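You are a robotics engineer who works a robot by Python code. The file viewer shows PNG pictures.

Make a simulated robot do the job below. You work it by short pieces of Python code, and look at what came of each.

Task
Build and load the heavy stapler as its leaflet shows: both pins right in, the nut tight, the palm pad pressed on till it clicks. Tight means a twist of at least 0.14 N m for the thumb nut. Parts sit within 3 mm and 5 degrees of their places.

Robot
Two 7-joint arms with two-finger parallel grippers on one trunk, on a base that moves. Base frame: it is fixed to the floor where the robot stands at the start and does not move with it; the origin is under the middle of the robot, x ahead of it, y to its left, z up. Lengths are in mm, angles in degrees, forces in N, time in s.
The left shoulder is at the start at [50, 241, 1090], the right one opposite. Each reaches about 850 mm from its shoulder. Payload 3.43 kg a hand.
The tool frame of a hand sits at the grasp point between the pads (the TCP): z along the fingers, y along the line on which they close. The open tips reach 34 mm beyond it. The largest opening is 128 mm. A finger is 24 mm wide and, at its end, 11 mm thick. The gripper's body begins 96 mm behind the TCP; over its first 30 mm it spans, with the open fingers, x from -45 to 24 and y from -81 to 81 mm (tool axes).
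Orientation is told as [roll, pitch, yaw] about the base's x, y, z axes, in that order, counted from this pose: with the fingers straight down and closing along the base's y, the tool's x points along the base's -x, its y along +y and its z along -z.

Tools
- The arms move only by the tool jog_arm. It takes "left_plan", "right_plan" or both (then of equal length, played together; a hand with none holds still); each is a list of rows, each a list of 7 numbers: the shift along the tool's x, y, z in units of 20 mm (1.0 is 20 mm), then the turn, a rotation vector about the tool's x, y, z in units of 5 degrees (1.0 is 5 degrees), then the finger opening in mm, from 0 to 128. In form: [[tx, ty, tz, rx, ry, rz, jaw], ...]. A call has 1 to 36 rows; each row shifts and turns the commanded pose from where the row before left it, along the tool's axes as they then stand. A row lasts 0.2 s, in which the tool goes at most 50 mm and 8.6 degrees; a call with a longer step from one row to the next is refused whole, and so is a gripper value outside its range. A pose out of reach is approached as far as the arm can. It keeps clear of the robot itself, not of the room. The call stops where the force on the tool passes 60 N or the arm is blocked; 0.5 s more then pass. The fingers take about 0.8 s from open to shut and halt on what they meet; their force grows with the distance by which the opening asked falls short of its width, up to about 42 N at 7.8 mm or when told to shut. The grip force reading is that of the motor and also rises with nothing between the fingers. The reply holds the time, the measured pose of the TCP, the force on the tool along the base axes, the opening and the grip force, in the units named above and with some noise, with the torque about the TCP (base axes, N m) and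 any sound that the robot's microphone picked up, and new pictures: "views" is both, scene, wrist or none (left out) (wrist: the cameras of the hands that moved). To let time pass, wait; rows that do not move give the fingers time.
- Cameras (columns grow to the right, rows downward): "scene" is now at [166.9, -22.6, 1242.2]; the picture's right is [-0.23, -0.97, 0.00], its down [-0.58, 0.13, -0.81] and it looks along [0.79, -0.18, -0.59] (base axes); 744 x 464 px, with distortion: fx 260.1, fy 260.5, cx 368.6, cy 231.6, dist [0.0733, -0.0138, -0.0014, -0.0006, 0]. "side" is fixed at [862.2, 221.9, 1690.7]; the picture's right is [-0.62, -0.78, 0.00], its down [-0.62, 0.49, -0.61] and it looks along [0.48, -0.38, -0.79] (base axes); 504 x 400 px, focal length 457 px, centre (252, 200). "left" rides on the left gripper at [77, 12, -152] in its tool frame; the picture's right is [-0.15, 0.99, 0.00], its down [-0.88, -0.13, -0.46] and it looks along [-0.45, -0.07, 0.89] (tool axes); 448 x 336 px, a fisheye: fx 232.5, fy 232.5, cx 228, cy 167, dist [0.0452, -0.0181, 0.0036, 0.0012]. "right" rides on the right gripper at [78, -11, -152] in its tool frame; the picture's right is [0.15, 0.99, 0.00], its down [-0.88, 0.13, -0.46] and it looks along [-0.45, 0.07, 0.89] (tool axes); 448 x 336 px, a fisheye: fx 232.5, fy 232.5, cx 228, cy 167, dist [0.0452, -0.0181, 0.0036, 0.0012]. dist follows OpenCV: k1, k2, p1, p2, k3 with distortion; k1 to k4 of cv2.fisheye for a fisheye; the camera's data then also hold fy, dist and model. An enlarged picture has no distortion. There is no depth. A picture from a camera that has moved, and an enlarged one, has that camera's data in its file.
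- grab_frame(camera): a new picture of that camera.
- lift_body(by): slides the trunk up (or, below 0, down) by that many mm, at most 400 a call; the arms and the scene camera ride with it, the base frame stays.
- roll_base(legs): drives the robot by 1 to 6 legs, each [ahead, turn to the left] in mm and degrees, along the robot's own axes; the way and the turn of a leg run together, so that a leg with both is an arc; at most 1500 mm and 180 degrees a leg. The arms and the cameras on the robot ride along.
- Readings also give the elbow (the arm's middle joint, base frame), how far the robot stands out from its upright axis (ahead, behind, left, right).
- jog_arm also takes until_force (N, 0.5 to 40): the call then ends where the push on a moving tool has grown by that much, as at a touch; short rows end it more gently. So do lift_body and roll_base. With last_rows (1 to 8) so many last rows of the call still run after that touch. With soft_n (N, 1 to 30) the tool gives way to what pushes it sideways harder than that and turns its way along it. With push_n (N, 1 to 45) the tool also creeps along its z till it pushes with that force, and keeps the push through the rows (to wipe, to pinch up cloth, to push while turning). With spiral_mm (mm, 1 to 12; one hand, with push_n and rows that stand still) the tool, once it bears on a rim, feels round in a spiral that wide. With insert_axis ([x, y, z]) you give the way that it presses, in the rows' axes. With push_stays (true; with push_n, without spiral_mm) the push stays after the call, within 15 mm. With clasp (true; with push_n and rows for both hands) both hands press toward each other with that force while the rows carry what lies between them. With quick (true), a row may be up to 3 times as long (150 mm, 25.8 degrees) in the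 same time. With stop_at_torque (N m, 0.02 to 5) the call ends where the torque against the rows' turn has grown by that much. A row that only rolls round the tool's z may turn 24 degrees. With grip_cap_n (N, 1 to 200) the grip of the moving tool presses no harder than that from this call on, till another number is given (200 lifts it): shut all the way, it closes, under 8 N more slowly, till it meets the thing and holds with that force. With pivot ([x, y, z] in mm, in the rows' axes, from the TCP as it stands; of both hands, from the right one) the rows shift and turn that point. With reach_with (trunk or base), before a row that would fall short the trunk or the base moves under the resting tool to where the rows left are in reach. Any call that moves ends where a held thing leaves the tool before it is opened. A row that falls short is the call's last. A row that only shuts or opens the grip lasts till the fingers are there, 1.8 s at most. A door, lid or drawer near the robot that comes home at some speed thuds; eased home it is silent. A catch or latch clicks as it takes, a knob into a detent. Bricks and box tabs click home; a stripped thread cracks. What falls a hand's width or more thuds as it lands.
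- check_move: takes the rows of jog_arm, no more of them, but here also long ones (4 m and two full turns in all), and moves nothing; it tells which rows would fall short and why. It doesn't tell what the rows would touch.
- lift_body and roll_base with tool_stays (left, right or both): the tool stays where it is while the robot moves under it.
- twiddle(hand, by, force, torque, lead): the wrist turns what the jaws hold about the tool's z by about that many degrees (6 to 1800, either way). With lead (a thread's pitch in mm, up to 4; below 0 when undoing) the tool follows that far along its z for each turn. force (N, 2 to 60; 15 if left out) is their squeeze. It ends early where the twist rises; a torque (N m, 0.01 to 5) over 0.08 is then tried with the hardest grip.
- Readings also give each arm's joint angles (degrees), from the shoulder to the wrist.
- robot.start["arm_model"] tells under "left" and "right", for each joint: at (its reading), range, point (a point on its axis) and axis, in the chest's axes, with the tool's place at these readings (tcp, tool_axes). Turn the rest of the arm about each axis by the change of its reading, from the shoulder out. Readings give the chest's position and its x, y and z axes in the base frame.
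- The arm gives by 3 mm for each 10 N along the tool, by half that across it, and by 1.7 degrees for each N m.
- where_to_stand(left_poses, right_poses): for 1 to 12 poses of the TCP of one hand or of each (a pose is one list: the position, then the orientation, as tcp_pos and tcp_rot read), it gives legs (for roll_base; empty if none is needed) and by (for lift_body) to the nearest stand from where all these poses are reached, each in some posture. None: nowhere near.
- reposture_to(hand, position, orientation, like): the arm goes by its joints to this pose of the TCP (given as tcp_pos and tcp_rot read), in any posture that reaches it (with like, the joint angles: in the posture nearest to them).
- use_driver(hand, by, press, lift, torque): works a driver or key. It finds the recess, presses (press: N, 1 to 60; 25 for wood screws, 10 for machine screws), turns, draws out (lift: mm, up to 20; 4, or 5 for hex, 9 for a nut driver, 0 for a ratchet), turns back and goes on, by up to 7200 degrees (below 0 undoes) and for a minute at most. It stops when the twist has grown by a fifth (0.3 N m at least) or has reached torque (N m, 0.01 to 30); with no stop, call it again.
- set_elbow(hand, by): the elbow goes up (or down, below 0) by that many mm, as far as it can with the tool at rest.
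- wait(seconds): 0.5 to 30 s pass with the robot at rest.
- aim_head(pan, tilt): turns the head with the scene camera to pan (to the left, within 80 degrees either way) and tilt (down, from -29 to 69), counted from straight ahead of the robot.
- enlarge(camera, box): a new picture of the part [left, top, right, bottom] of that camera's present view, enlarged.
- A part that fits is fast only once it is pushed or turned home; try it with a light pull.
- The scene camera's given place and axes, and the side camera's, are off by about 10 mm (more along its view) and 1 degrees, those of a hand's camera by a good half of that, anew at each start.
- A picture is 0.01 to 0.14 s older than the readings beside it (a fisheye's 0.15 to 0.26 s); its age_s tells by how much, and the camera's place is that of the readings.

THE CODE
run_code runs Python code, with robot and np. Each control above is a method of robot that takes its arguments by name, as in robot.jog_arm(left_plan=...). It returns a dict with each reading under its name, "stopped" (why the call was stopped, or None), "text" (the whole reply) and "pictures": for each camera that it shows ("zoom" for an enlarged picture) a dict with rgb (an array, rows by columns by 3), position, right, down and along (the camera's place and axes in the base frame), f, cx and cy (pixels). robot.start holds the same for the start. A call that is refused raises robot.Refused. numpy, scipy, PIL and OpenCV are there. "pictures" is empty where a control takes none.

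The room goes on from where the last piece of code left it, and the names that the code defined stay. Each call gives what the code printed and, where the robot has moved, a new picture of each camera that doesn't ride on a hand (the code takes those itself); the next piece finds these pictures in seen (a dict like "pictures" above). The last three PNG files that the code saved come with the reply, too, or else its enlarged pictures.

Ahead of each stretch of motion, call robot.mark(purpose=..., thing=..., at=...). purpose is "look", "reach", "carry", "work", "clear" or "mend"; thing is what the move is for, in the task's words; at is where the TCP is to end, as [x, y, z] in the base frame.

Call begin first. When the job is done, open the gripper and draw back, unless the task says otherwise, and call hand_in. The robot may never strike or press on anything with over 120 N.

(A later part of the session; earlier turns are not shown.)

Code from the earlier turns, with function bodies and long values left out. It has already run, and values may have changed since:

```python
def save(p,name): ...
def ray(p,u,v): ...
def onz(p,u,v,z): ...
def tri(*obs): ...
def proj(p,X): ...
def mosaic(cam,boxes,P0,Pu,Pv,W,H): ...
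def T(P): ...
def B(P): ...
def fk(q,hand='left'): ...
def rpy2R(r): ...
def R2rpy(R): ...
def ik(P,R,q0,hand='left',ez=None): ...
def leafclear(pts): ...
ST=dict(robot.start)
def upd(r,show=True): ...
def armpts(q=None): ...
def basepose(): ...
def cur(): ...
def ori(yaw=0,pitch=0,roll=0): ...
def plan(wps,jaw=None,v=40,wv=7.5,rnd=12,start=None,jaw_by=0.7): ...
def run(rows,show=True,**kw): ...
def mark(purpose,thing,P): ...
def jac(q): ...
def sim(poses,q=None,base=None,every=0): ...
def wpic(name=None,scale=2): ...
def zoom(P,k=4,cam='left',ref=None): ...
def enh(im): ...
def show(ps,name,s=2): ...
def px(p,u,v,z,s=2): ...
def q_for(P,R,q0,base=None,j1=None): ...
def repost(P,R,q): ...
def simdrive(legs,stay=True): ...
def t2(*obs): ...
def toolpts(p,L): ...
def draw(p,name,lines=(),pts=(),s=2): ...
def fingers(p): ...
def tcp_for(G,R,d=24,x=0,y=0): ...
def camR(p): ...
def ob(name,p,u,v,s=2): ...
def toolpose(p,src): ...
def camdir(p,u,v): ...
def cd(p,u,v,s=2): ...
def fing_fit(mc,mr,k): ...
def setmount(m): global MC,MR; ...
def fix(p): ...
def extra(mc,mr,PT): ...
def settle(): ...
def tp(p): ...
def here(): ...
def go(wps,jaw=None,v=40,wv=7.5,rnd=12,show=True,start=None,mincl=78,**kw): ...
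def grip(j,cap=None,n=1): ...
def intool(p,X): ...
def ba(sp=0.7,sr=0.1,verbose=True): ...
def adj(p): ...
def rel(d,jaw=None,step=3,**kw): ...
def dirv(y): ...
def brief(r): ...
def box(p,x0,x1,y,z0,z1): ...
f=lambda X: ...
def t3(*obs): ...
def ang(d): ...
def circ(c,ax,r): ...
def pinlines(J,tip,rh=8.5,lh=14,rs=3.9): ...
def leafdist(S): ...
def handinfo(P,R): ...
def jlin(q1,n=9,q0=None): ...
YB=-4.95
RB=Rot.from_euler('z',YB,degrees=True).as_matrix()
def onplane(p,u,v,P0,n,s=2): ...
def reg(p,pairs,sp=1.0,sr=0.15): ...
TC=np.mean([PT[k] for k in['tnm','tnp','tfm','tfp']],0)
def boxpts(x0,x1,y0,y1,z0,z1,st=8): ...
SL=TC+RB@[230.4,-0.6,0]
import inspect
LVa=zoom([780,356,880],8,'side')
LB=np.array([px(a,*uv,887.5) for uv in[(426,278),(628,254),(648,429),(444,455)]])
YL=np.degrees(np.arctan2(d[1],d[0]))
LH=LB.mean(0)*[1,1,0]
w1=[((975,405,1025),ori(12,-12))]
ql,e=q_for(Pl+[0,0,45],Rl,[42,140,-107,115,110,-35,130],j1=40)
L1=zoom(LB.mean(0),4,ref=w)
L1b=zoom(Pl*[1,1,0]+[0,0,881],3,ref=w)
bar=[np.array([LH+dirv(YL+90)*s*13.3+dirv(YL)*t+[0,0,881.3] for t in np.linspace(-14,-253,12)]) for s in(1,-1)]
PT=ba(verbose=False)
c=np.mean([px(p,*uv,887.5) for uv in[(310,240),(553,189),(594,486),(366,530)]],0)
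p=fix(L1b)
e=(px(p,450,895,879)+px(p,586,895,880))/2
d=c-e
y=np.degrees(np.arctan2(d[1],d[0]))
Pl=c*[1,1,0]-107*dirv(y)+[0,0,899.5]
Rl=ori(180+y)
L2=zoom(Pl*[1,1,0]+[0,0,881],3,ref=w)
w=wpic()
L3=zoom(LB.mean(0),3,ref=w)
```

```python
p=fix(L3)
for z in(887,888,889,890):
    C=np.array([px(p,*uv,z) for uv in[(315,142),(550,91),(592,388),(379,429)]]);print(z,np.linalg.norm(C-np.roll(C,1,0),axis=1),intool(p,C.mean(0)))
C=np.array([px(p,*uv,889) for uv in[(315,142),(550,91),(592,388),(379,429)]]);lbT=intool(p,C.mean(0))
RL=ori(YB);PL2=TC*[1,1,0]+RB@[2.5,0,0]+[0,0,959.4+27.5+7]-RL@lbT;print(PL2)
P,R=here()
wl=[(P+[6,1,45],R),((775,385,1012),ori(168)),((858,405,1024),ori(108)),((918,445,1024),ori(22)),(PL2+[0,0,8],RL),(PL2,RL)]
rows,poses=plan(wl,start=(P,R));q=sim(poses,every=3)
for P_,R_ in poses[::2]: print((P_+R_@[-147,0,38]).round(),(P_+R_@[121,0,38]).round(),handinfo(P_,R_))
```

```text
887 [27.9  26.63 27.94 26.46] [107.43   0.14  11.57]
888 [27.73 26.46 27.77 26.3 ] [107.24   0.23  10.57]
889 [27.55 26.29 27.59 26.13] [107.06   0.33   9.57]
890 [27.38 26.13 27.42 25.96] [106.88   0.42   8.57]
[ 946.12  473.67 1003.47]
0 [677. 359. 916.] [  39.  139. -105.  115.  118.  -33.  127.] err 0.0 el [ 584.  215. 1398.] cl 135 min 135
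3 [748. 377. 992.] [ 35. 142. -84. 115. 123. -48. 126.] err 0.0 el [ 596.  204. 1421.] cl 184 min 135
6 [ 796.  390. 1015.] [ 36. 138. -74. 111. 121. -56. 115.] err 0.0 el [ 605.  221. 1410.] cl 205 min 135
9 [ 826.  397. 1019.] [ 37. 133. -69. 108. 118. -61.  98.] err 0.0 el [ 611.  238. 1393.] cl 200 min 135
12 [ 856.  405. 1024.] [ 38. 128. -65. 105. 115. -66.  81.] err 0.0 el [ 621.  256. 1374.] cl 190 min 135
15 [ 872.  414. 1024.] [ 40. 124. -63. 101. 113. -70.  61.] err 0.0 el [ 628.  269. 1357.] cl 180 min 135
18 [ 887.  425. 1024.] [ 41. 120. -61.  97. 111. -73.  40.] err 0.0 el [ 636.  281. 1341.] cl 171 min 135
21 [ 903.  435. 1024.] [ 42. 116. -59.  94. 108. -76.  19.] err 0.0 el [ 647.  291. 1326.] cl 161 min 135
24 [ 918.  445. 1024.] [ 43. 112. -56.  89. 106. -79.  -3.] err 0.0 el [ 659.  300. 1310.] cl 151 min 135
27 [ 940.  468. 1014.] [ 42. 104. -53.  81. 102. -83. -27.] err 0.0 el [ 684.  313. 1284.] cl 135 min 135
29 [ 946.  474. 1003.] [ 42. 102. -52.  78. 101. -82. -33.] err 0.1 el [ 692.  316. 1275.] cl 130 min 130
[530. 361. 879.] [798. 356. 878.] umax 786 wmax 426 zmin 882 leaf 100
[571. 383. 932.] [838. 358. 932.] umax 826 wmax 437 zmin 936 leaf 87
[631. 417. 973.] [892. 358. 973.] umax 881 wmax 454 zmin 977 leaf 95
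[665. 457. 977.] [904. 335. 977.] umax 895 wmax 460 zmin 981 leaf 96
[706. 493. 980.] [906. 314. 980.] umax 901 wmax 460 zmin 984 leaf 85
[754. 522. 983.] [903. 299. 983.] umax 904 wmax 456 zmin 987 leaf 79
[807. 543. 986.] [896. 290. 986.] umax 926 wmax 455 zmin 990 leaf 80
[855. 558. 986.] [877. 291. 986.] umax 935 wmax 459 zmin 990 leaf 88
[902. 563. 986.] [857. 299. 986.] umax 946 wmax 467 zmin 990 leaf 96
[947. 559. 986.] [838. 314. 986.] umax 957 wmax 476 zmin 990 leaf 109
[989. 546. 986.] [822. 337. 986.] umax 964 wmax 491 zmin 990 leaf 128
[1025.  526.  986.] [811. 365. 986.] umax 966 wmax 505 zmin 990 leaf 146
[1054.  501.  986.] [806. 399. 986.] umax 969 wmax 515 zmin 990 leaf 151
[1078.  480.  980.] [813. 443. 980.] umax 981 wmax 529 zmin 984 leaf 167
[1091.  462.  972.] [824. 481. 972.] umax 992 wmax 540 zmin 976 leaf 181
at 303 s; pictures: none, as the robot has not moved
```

```python
mark('carry','lever',PL2-[2,0,37])
r=go(wl);settle();print(ST['left_wrist_force'],ST['left_torque'])
w=wpic();X=TC*[1,1,0]+[0,0,975];M1=zoom(X,2.5,ref=w);M1s=zoom(X,8,'side');M1c=zoom(SL+[0,0,30],10,'scene');M1t=zoom(X,10,'scene')
print(tp(w)[0],R2rpy(tp(w)[1]));show(M1,'a.png');show(M1s,'b.png')
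```

```text
t 309.7 stop None | P [ 946.07  475.17 1003.3 ] rpy [-0.   0.1 -4.9] F [ 0.17 -0.71 -3.  ] M [ 0.    0.06 -0.03] open 26.5 41.9 
   q [41.2, 101.9, -51.5, 77.6, 100.8, -82.7, -33.4] elbow [ 694.99  313.58 1276.8 ] cl 128
   >> left joints allow a turn about the tool's z of: [140.0, -200.0]
[-1.3, -0.6, -2.4] [0.01, 0.01, 0.0]
[ 945.53  474.47 1004.09] [ 0.08 -0.   -4.86]
at 310 s; pictures: scene, side, a.png, b.png
```

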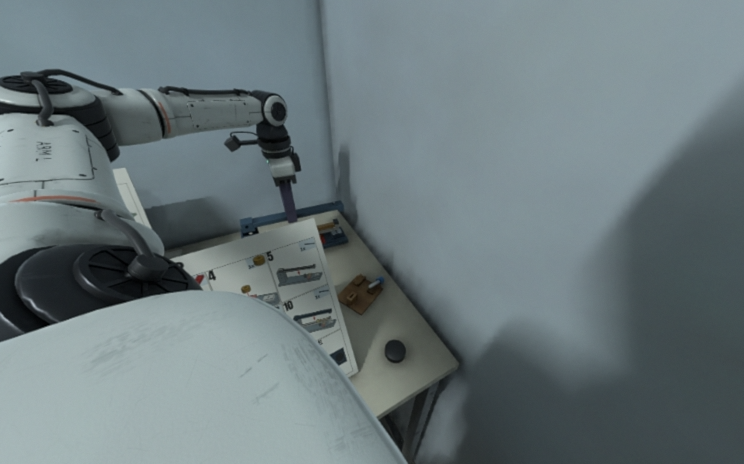

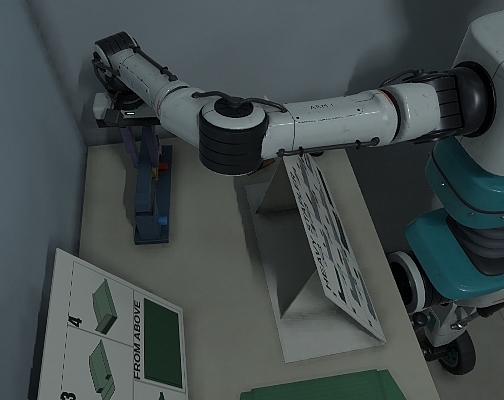

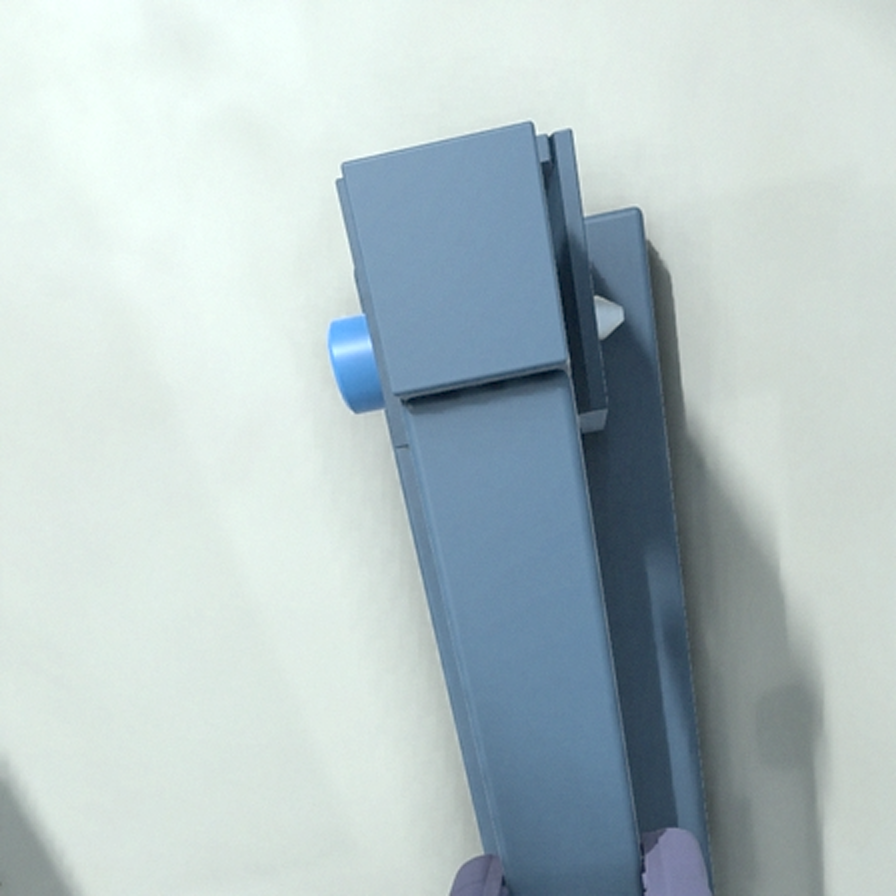

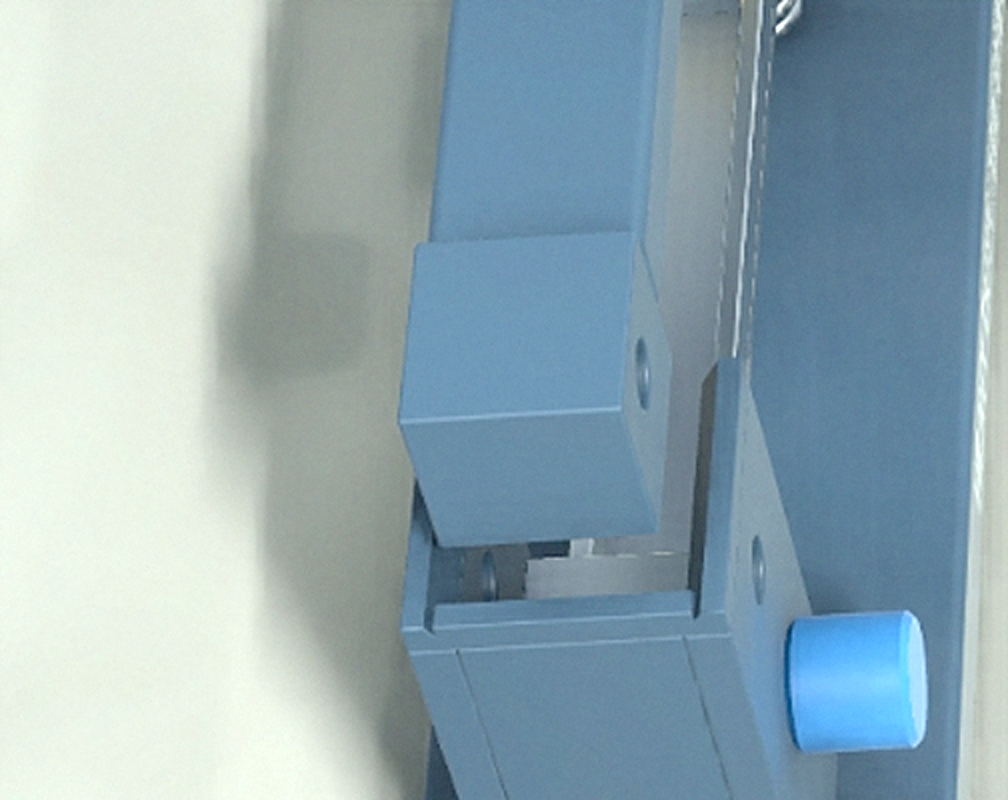

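```python
show(M1c,'a.png');show(M1t,'b.png');print({k:f(PT[k]) for k in('tnm','tnp','tfm','tfp','hl','hu')})
```

```text
{'tnm': array([-19.71, -19.81, 958.27]), 'tnp': array([-19.94,  20.03, 958.11]), 'tfm': array([ 20.09, -19.72, 958.2 ]), 'tfp': array([ 20.2 ,  19.74, 959.12]), 'hl': array([ -0.08, -19.87, 914.01]), 'hu': array([ -0.33, -20.12, 940.43])}
at 310 s; pictures: a.png, b.png
```

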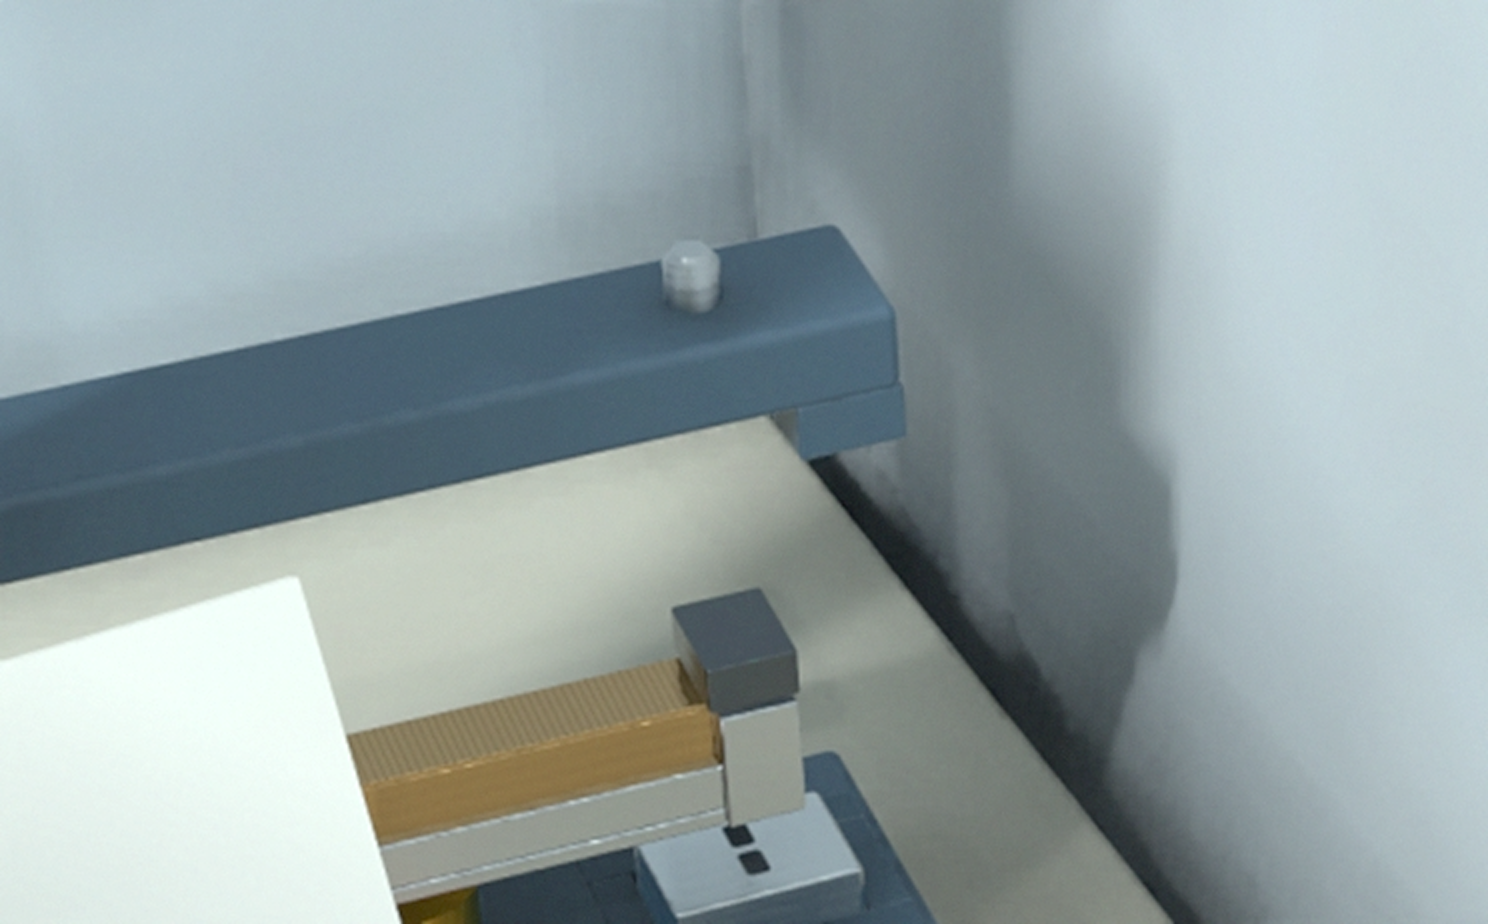

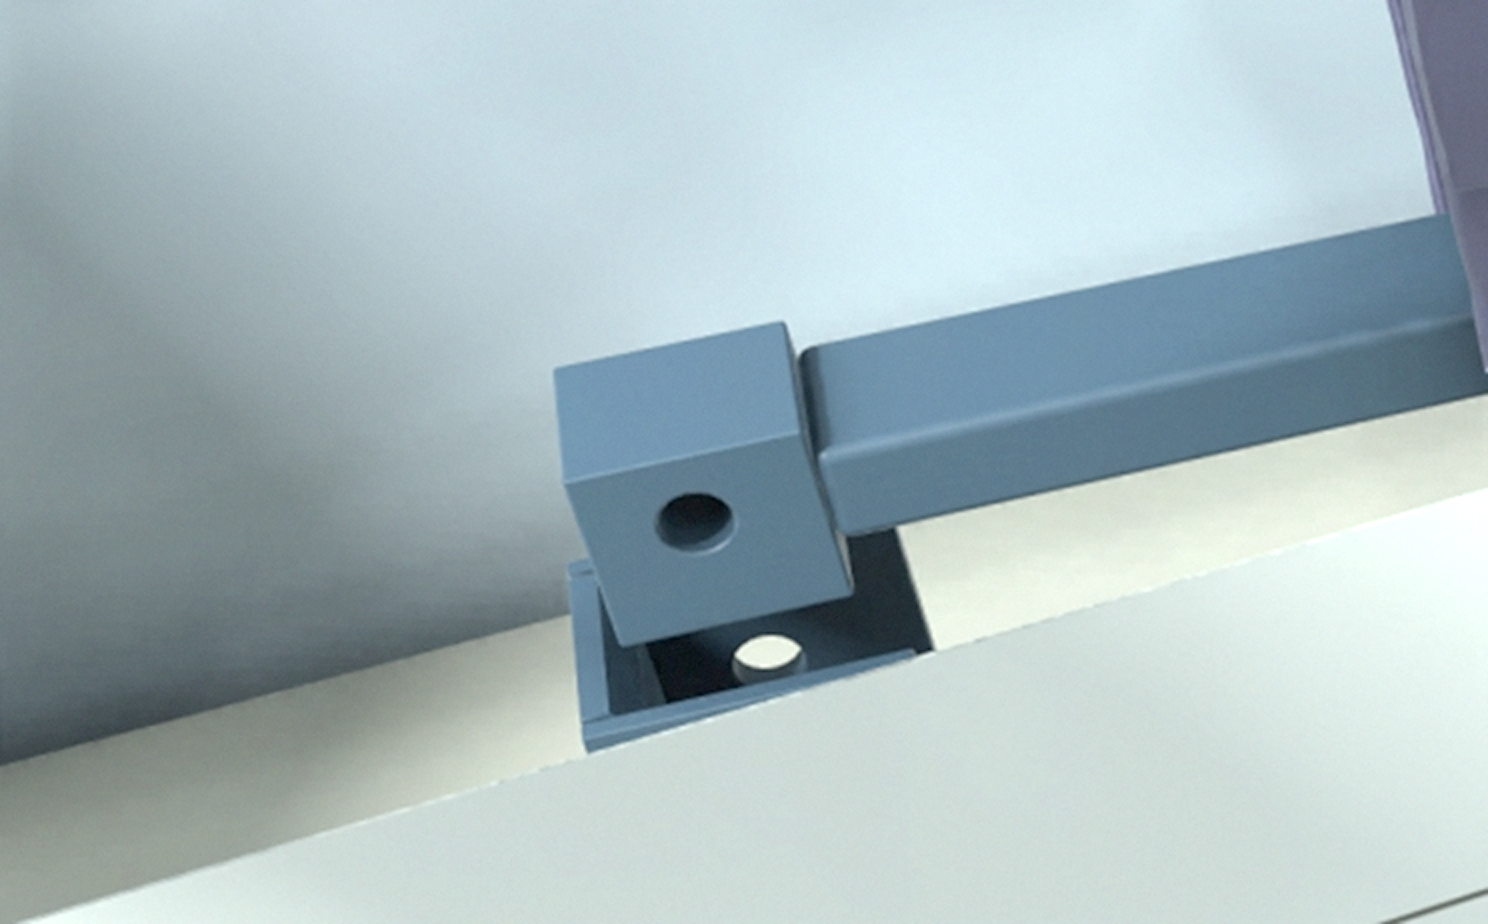

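```python
for nme,a,b,c in[('k1',(342,164),(619,409),(565,484)),('k2',(532,121),(399,421),(554,370)),('k3',(567,362),(414,244),(784,321)),('k4',(394,396),(634,232),(799,433)),('k5',None,(657,534),(622,646)),('k6',None,(672,358),(853,594)),('kh',None,(643,373),(695,523))]:
    for p,uv in((M1,a),(M1s,b),(M1t,c)):
        if uv: ob('L'+nme,p,*uv)
for nme,a,b,c in[('tnm',(335,181),(724,613),(585,737)),('tnp',(571,128),(402,630),(568,564)),('tfp',(607,408),None,None),('tfm',None,(742,358),None),('hu',None,(759,569),None)]:
    for p,uv in((M1,a),(M1s,b),(M1t,c)):
        if uv: ob(nme,p,*uv)
PT=ba(verbose=False)
for k in('Lk1','Lk2','Lk3','Lk4','Lk5','Lk6','Lkh','tnm','tnp','tfm','tfp','hu','hl','m1','m2'): print(k,f(PT[k]))
p=adj(M1c);O=TC+RB@[0,-13.3,0]
print([f(onplane(p,*uv,O,RB[:,1])) for uv in[(801,461),(906,434),(893,312),(798,409),(0,583)]],f(onplane(p,688,248,TC,RB[:,1])))
print('driver',[f(onplane(p,*uv,TC+RB@[0,-9.2,0],RB[:,1])) for uv in[(707,671),(796,650)]])
print('bar at block',[f(onplane(adj(M1t),*uv,O,RB[:,1])) for uv in[(850,534),(1480,396)]])
P,R=tp(adj(M1));print(f(P),R2rpy(R))
```

```text
cost 258.8 n 389 mount [0.31 3.03 4.27 0.83 0.32 0.87] sd [0.32 0.25 0.99 0.06 0.06 0.06]
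bad [('pA', 12, 2.7), ('pA', 7, 2.8), ('d2', 12, 2.9), ('ledm', 14, 2.6), ('tfp', 19, 2.6), ('st2', 19, 2.6), ('r1', 20, 3.4), ('tnp', 20, 3.4), ('tfp', 20, 2.8)]
Lk1 [-12.62 -12.39 991.13]
Lk2 [-12.73  14.1  991.29]
Lk3 [ 15.06  14.26 991.02]
Lk4 [ 15.06 -12.29 990.85]
Lk5 [-12.84 -12.55 965.67]
Lk6 [ 14.98 -12.55 965.38]
Lkh [  0.11 -12.77 981.53]
tnm [-19.7  -19.86 958.21]
tnp [-19.92  19.97 958.08]
tfm [ 20.08 -19.75 958.14]
tfp [ 20.17  19.72 959.13]
hu [ -0.33 -20.15 940.36]
hl [ -0.07 -19.89 913.93]
m1 [236.2  -11.39 922.74]
m2 [236.36  10.4  922.7 ]
[array([ 327.31,  -13.3 , -382.62]), array([ 358.01,  -13.3 , -381.74]), array([ 356.68,  -13.3 , -341.59]), array([ 327.68,  -13.3 , -365.62]), array([ 109.31,  -13.3 , -363.13])] [ 304.65    0.   -316.09]
driver [array([ 296.01,   -9.2 , -448.  ]), array([ 322.39,   -9.2 , -448.23])]
bar at block [array([-104.39,  -13.3 , -361.91]), array([  48.23,  -13.3 , -363.51])]
[  36.12 -564.65   44.4 ] [ 0.08 -0.02 -4.93]
at 310 s; pictures: none, as the robot has not moved
```

```python
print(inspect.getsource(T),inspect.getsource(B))
O=np.array([456.,45,0]);print(T(ST['left_tcp_pos']))
p=adj(M1c);o_=TC+RB@[0,-13.3,0]
print([f(onplane(p,*uv,o_,RB[:,1])) for uv in[(801,461),(906,434),(893,312),(798,409),(0,583)]],f(onplane(p,688,248,TC,RB[:,1])))
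print('driver',[f(onplane(p,*uv,TC+RB@[0,-9.2,0],RB[:,1])) for uv in[(707,671),(796,650)]])
print('bar at block',[f(onplane(adj(M1t),*uv,TC+RB@[0,-12.5,0],RB[:,1])) for uv in[(850,534),(1480,396)]])
P,R=tp(adj(M1));print(f(P),R2rpy(R))
import types
used=set()
def names(co):
    s=set(co.co_names)
    for c_ in co.co_consts:
        if isinstance(c_,types.CodeType): s|=names(c_)
    return s
for k_,v_ in list(globals().items()):
    if isinstance(v_,types.FunctionType) and v_.__globals__ is globals(): used|=names(v_.__code__)
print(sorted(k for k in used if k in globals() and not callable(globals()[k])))
```

```text
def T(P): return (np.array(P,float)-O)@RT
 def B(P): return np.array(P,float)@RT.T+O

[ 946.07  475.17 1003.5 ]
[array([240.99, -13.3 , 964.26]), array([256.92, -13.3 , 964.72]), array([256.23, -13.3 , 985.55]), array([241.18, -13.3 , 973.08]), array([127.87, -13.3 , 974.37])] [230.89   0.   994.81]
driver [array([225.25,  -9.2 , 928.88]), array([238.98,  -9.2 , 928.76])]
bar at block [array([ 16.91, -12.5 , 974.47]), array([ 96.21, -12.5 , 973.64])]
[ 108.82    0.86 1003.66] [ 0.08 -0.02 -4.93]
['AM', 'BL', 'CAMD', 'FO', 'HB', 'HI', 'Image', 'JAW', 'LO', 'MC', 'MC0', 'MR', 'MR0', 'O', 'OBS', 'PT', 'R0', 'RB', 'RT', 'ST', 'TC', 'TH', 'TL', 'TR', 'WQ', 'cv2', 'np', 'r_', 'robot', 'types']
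at 310 s; pictures: none, as the robot has not moved
```

```python
print(f(onplane(adj(M1t),609,712,TC+RB@[0,-14.5,0],RB[:,1])),f(px(adj(M1s),560,598,958.2)))
r=run(rel(RB@[1.2,-0.9,-5],step=5)+rel([0,0,-30],step=5)+rel([0,0,-6],step=2),until_force=4);settle()
M2=zoom(X-[0,0,30],2.5);M2s=zoom(X-[0,0,30],8,'side');M2c=zoom(SL+[0,0,15],10,'scene');print(f(tp(M2)[0]),ST['left_wrist_force'],ST['left_torque']);show(M2s,'a.png');show(M2c,'b.png')
```

```text
[-16.77 -14.5  957.47] [-16.24   0.5  958.2 ]
t 312.7 stop None | P [945.55 473.04 962.8 ] rpy [ 0.1  0.2 -5. ] F [ 0.92  0.41 -3.4 ] M [ 0.01  0.05 -0.03] open 26.5 42.2 
   q [39.5, 100.5, -56.2, 77.6, 101.6, -76.1, -33.3] elbow [ 699.03  317.6  1268.3 ] cl 124
   >> left joints allow a turn about the tool's z of: [140.0, -200.0]
[110.02  -1.19 963.18] [0.0, 0.2, -2.7] [0.02, 0.01, -0.07]
at 313 s; pictures: scene, side, a.png, b.png
```

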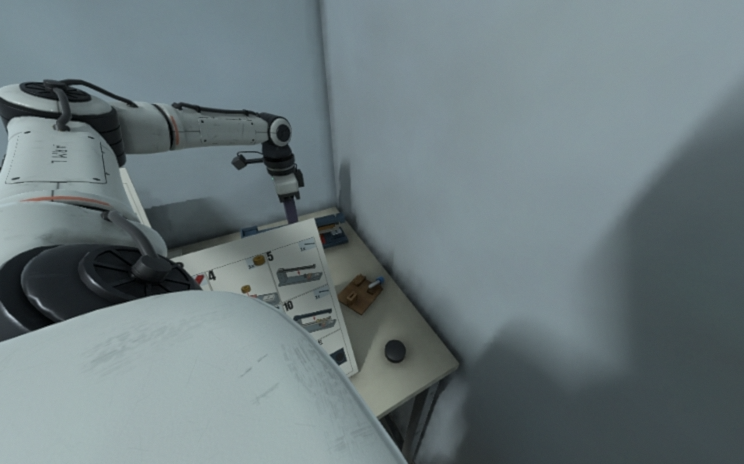

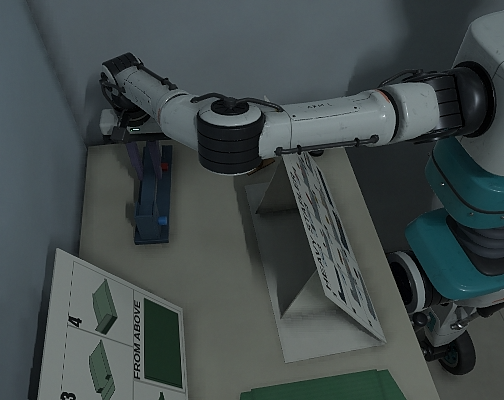

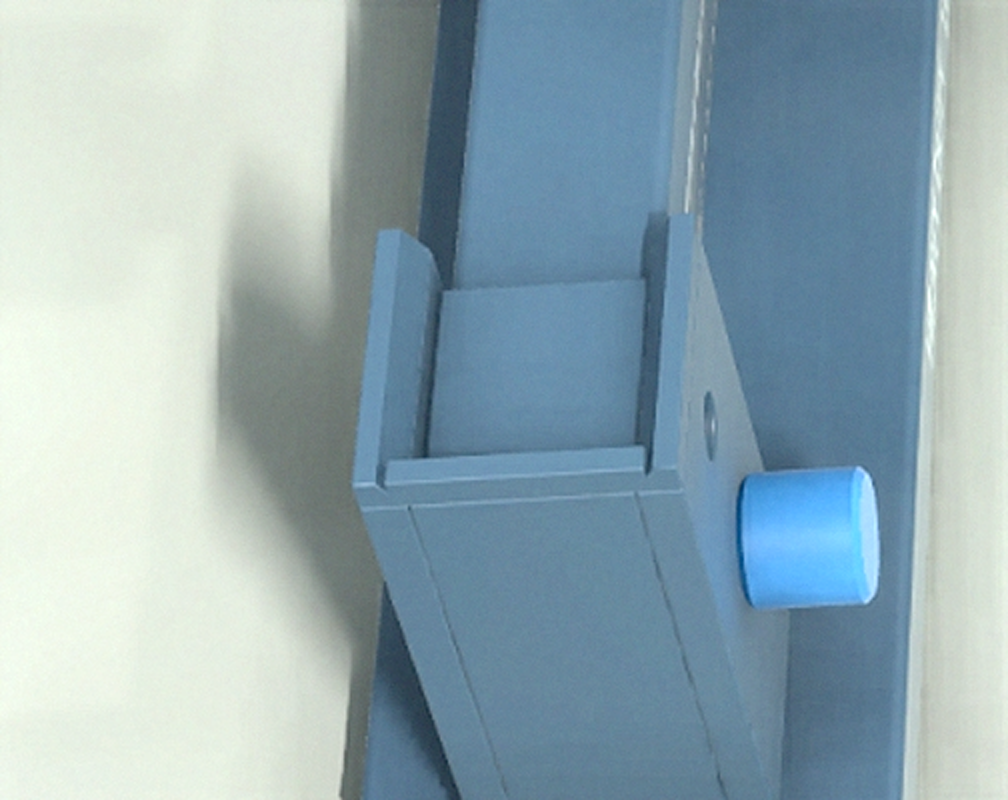

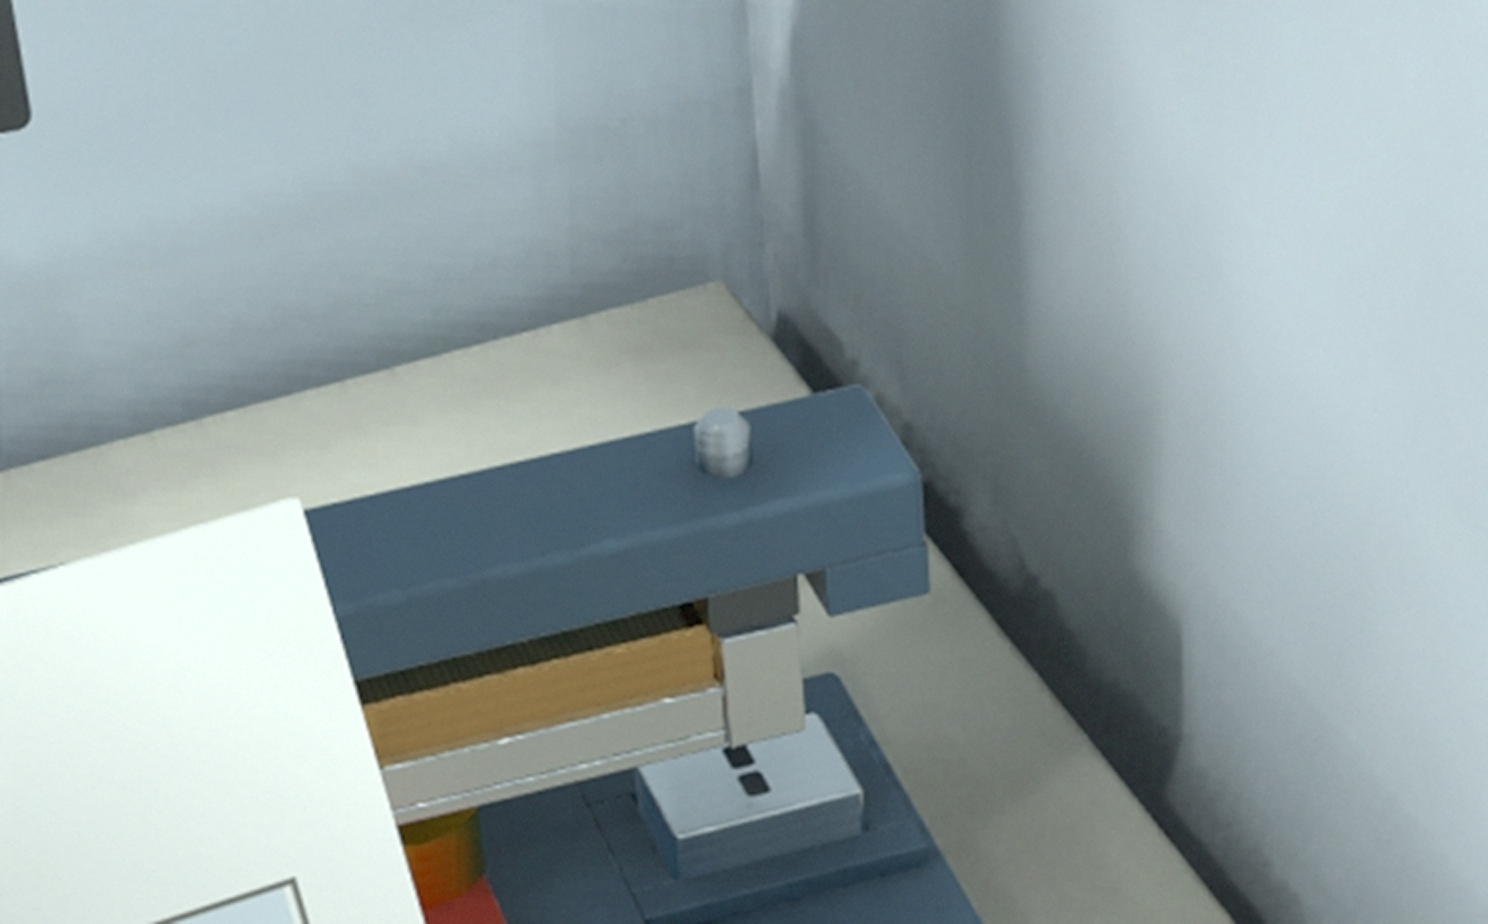

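```python
r=run(rel(RB@[-1.5,0.1,-1.5],step=1.1),until_force=4);settle()
M3=zoom(X-[0,0,30],2.5);M3s=zoom(X-[0,0,30],8,'side');M3c=zoom(SL+[0,0,15],10,'scene');M3t=zoom(X-[0,0,20],14,'scene');print(f(tp(M3)[0]),ST['left_wrist_force'],ST['left_torque']);show(M3s,'a.png');show(M3,'b.png');show(M3t,'c.png')
```

```text
t 313.9 stop None | P [945.12 472.79 959.8 ] rpy [ 0.1 -0.2 -5.1] F [ 0.57  0.21 -3.1 ] M [-0.07  0.04 -0.02] open 26.5 42.1 
   q [39.4, 100.9, -56.7, 78.0, 102.0, -75.4, -33.4] elbow [ 697.06  317.63 1269.1 ] cl 125
   >> left joints allow a turn about the tool's z of: [140.0, -200.0]
[109.78  -1.73 960.38] [0.6, 1.2, -2.8] [-0.01, 0.0, -0.1]
at 314 s; pictures: scene, side, a.png, b.png, c.png
```

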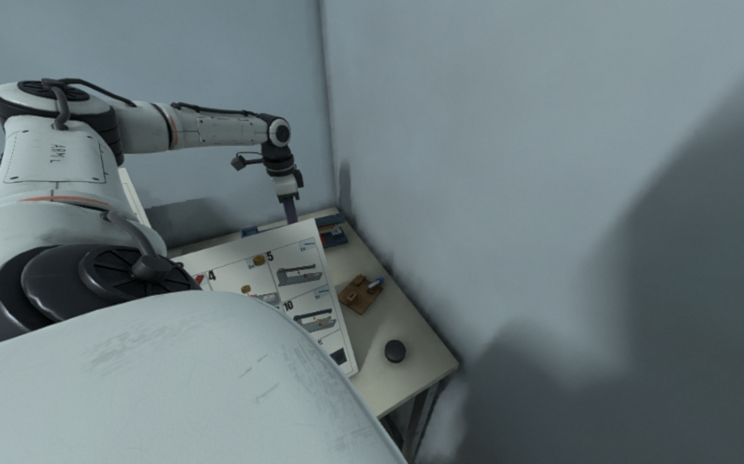

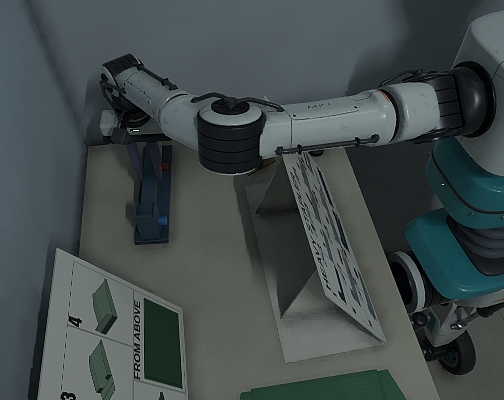

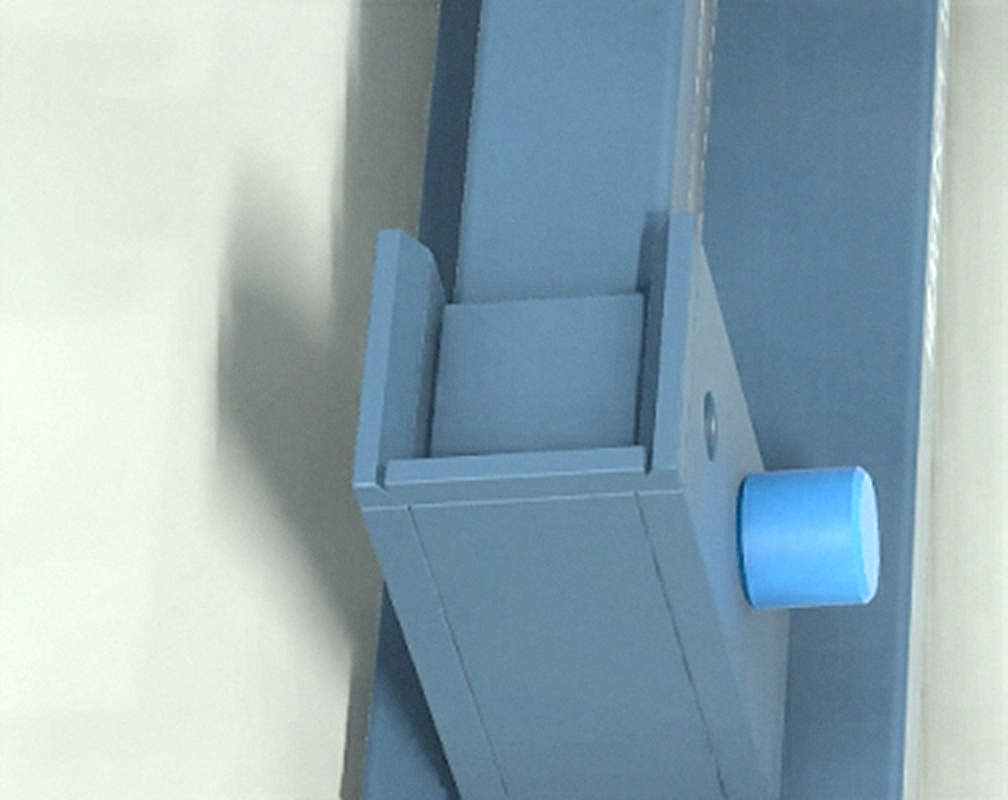

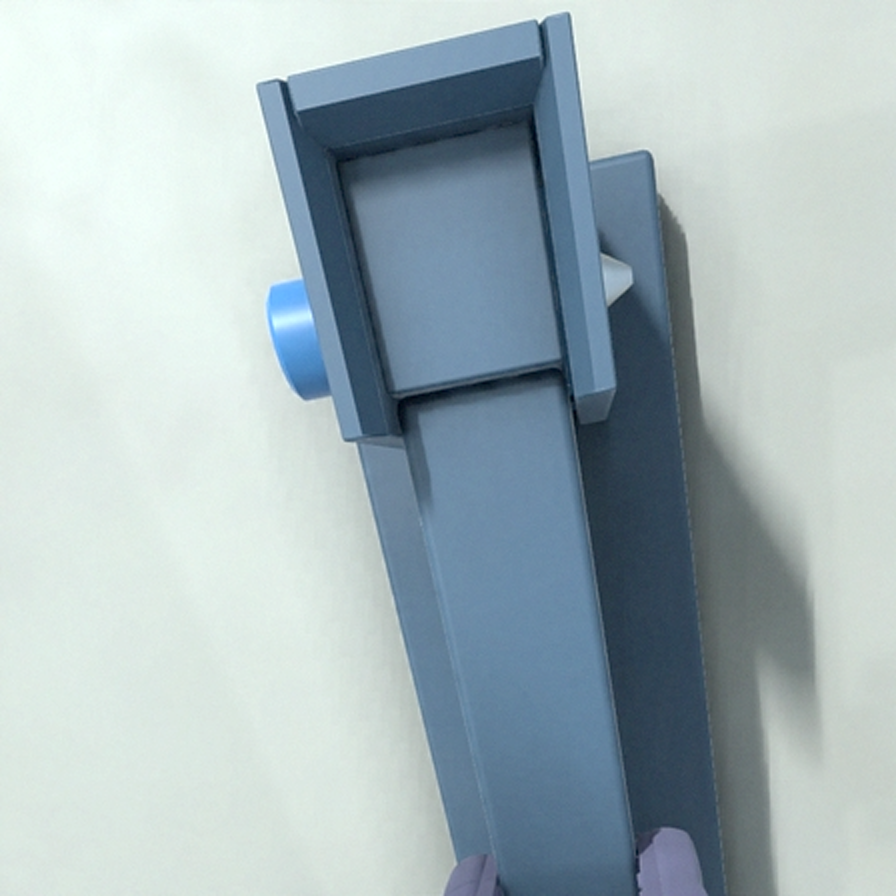

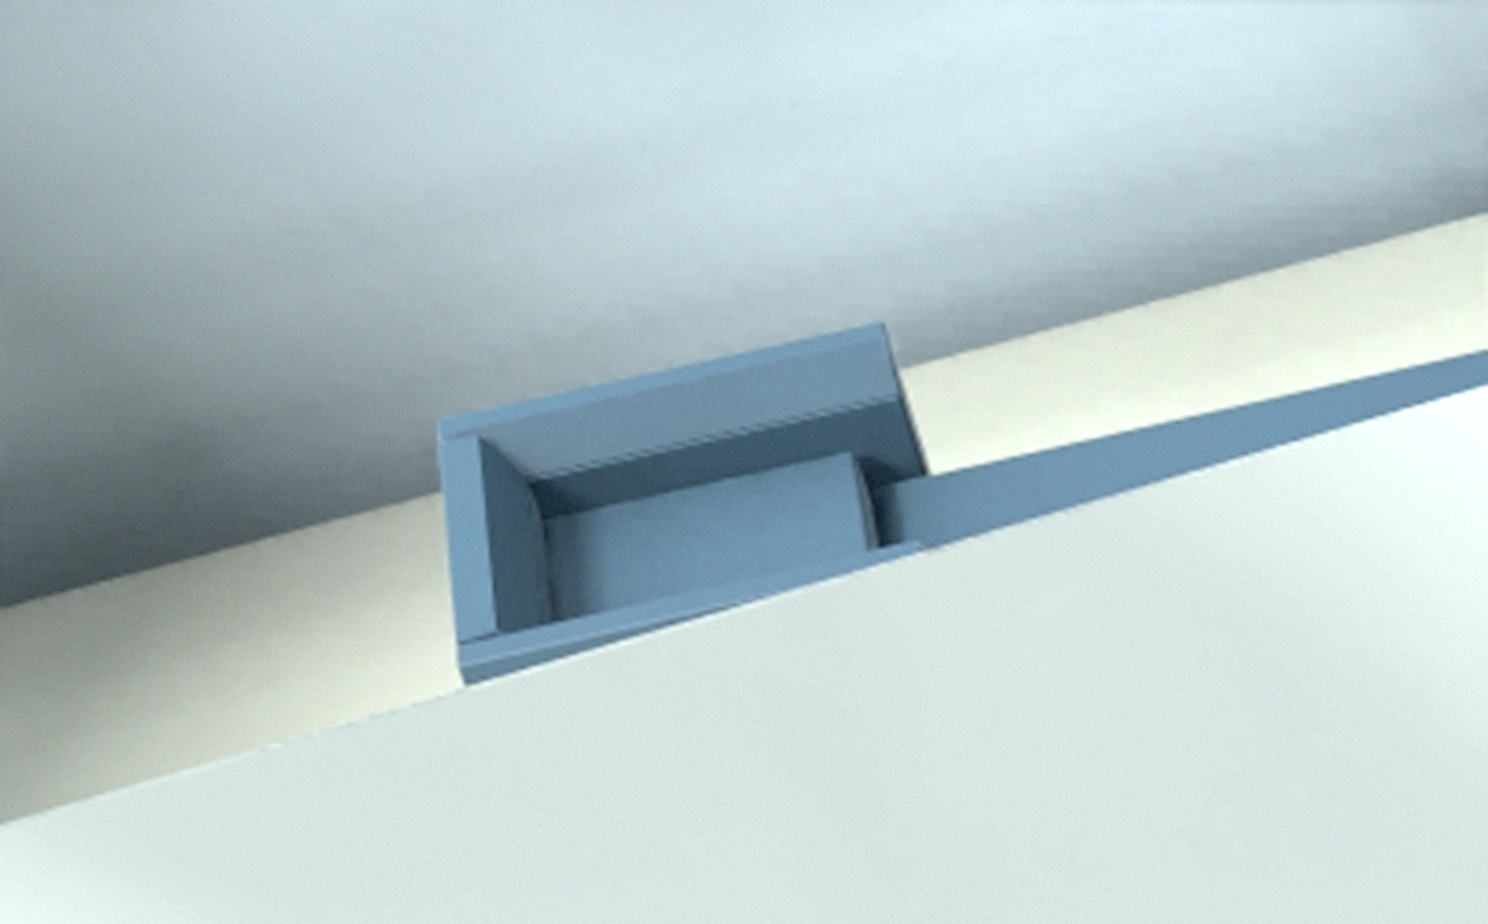

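```python
for nme,a,b,c in[('Mk3',(562,360),(445,306),(850,452)),('Mk4',(391,394),(643,293),None),('tnm',(257,83),(677,470),(460,668)),('tnp',(569,12),(353,485),(440,421)),('tfp',(615,387),(379,231),(884,323)),('tfm',(343,440),(692,213),None)]:
    for p,uv in((M3,a),(M3s,b),(M3t,c)):
        if uv: ob(nme,p,*uv)
PT=ba(verbose=False)
for k in('Lk3','Lk4','Mk3','Mk4','Lkh','hu','tfm','tfp'): print(k,f(PT[k]))
dl=(PT['Mk3']+PT['Mk4']-PT['Lk3']-PT['Lk4'])/2;print('hole',f(PT['Lkh']+dl),'tcp',f(tp(adj(M3))[0]));show(M3c,'a.png')
```

```text
cost 278.3 n 405 mount [0.4  3.02 4.37 0.82 0.3  0.88] sd [0.32 0.25 0.98 0.06 0.06 0.06]
bad [('pA', 12, 2.7), ('pA', 7, 2.8), ('d2', 12, 2.9), ('ledm', 14, 2.6), ('st2', 19, 2.7), ('r1', 20, 3.4), ('tnp', 20, 3.4), ('tfp', 24, 2.8)]
Lk3 [ 15.02  14.2  991.16]
Lk4 [ 15.03 -12.3  990.92]
Mk3 [ 14.57  12.93 949.05]
Mk4 [ 14.73 -12.9  949.45]
Lkh [  0.13 -12.81 981.54]
hu [ -0.31 -20.19 940.27]
tfm [ 20.09 -19.77 957.98]
tfp [ 20.14  19.68 958.75]
hole [ -0.24 -13.75 939.75] tcp [108.54  -0.52 961.2 ]
at 314 s; pictures: a.png
```

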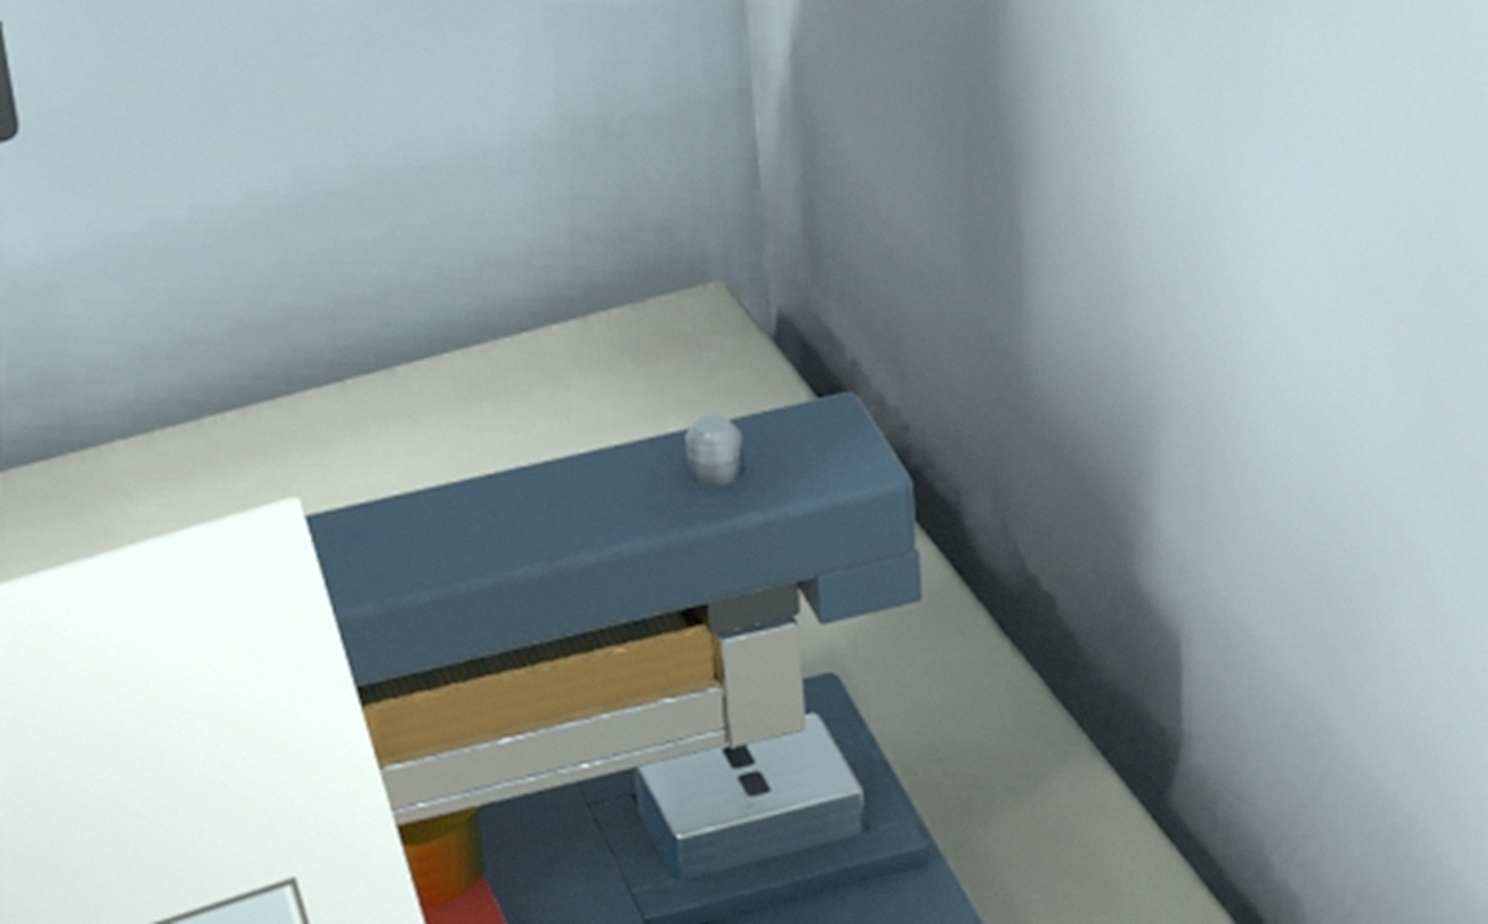

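```python
r=run(rel(RB@[0,0.3,-1.0],step=1.1),until_force=3);print(settle()['left_wrist_force'])
P,R=here();mark('clear','lever',P+[5,-10,45])
grip(40);r=go([(P+[0,0,22],R),(P+[8,-18,46],R)],rnd=6);settle()
M4=zoom(X-[0,0,30],3);M4s=zoom(X-[0,0,30],8,'side');M4c=zoom(SL+[0,0,15],10,'scene');M4t=zoom(X-[0,0,20],14,'scene');M4n=zoom(SL+[0,0,25],4);show(M4s,'a.png');show(M4,'b.png');show([M4c,M4t],'c.png',s=1)
```

```text
t 314.8 stop None | P [945.1  473.01 959.8 ] rpy [ 0.1 -0.1 -4.9] F [-1.28  0.43 -1.5 ] M [ 0.02 -0.01 -0.03] open 26.5 42.1 
   q [39.4, 100.8, -56.7, 77.8, 101.9, -75.5, -33.5] elbow [ 699.3   314.07 1266.5 ] cl 125
   >> left joints allow a turn about the tool's z of: [130.0, -200.0]
[0.7, -0.1, -0.8]
t 316.1 stop None | P [945.49 473.35 959.7 ] rpy [ 0.1 -0.  -4.9] F [ 0.93 -0.62  0.4 ] M [-0.01  0.03  0.01] open 40.8 0.0 
   q [39.3, 100.7, -56.8, 77.8, 101.9, -75.3, -33.5] elbow [ 699.3   314.07 1266.5 ] cl 125
   >> left_mean force: [-0.14, -0.1, 0.65]
   >> right_mean force: [0.15, -0.05, 0.1]
   >> left joints allow a turn about the tool's z of: [130.0, -200.0]
t 317.1 stop None | P [ 953.38  455.75 1007.  ] rpy [ 0.3  0.  -4.9] F [-0.5   0.06 -0.2 ] M [-0.02 -0.04  0.01] open 40.8 0.1 
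   q [41.0, 103.1, -50.8, 82.7, 100.8, -82.3, -29.1] elbow [ 690.09  313.91 1282.7 ] cl 132
   >> left joints allow a turn about the tool's z of: [140.0, -200.0]
at 318 s; pictures: scene, side, a.png, b.png, c.png
```

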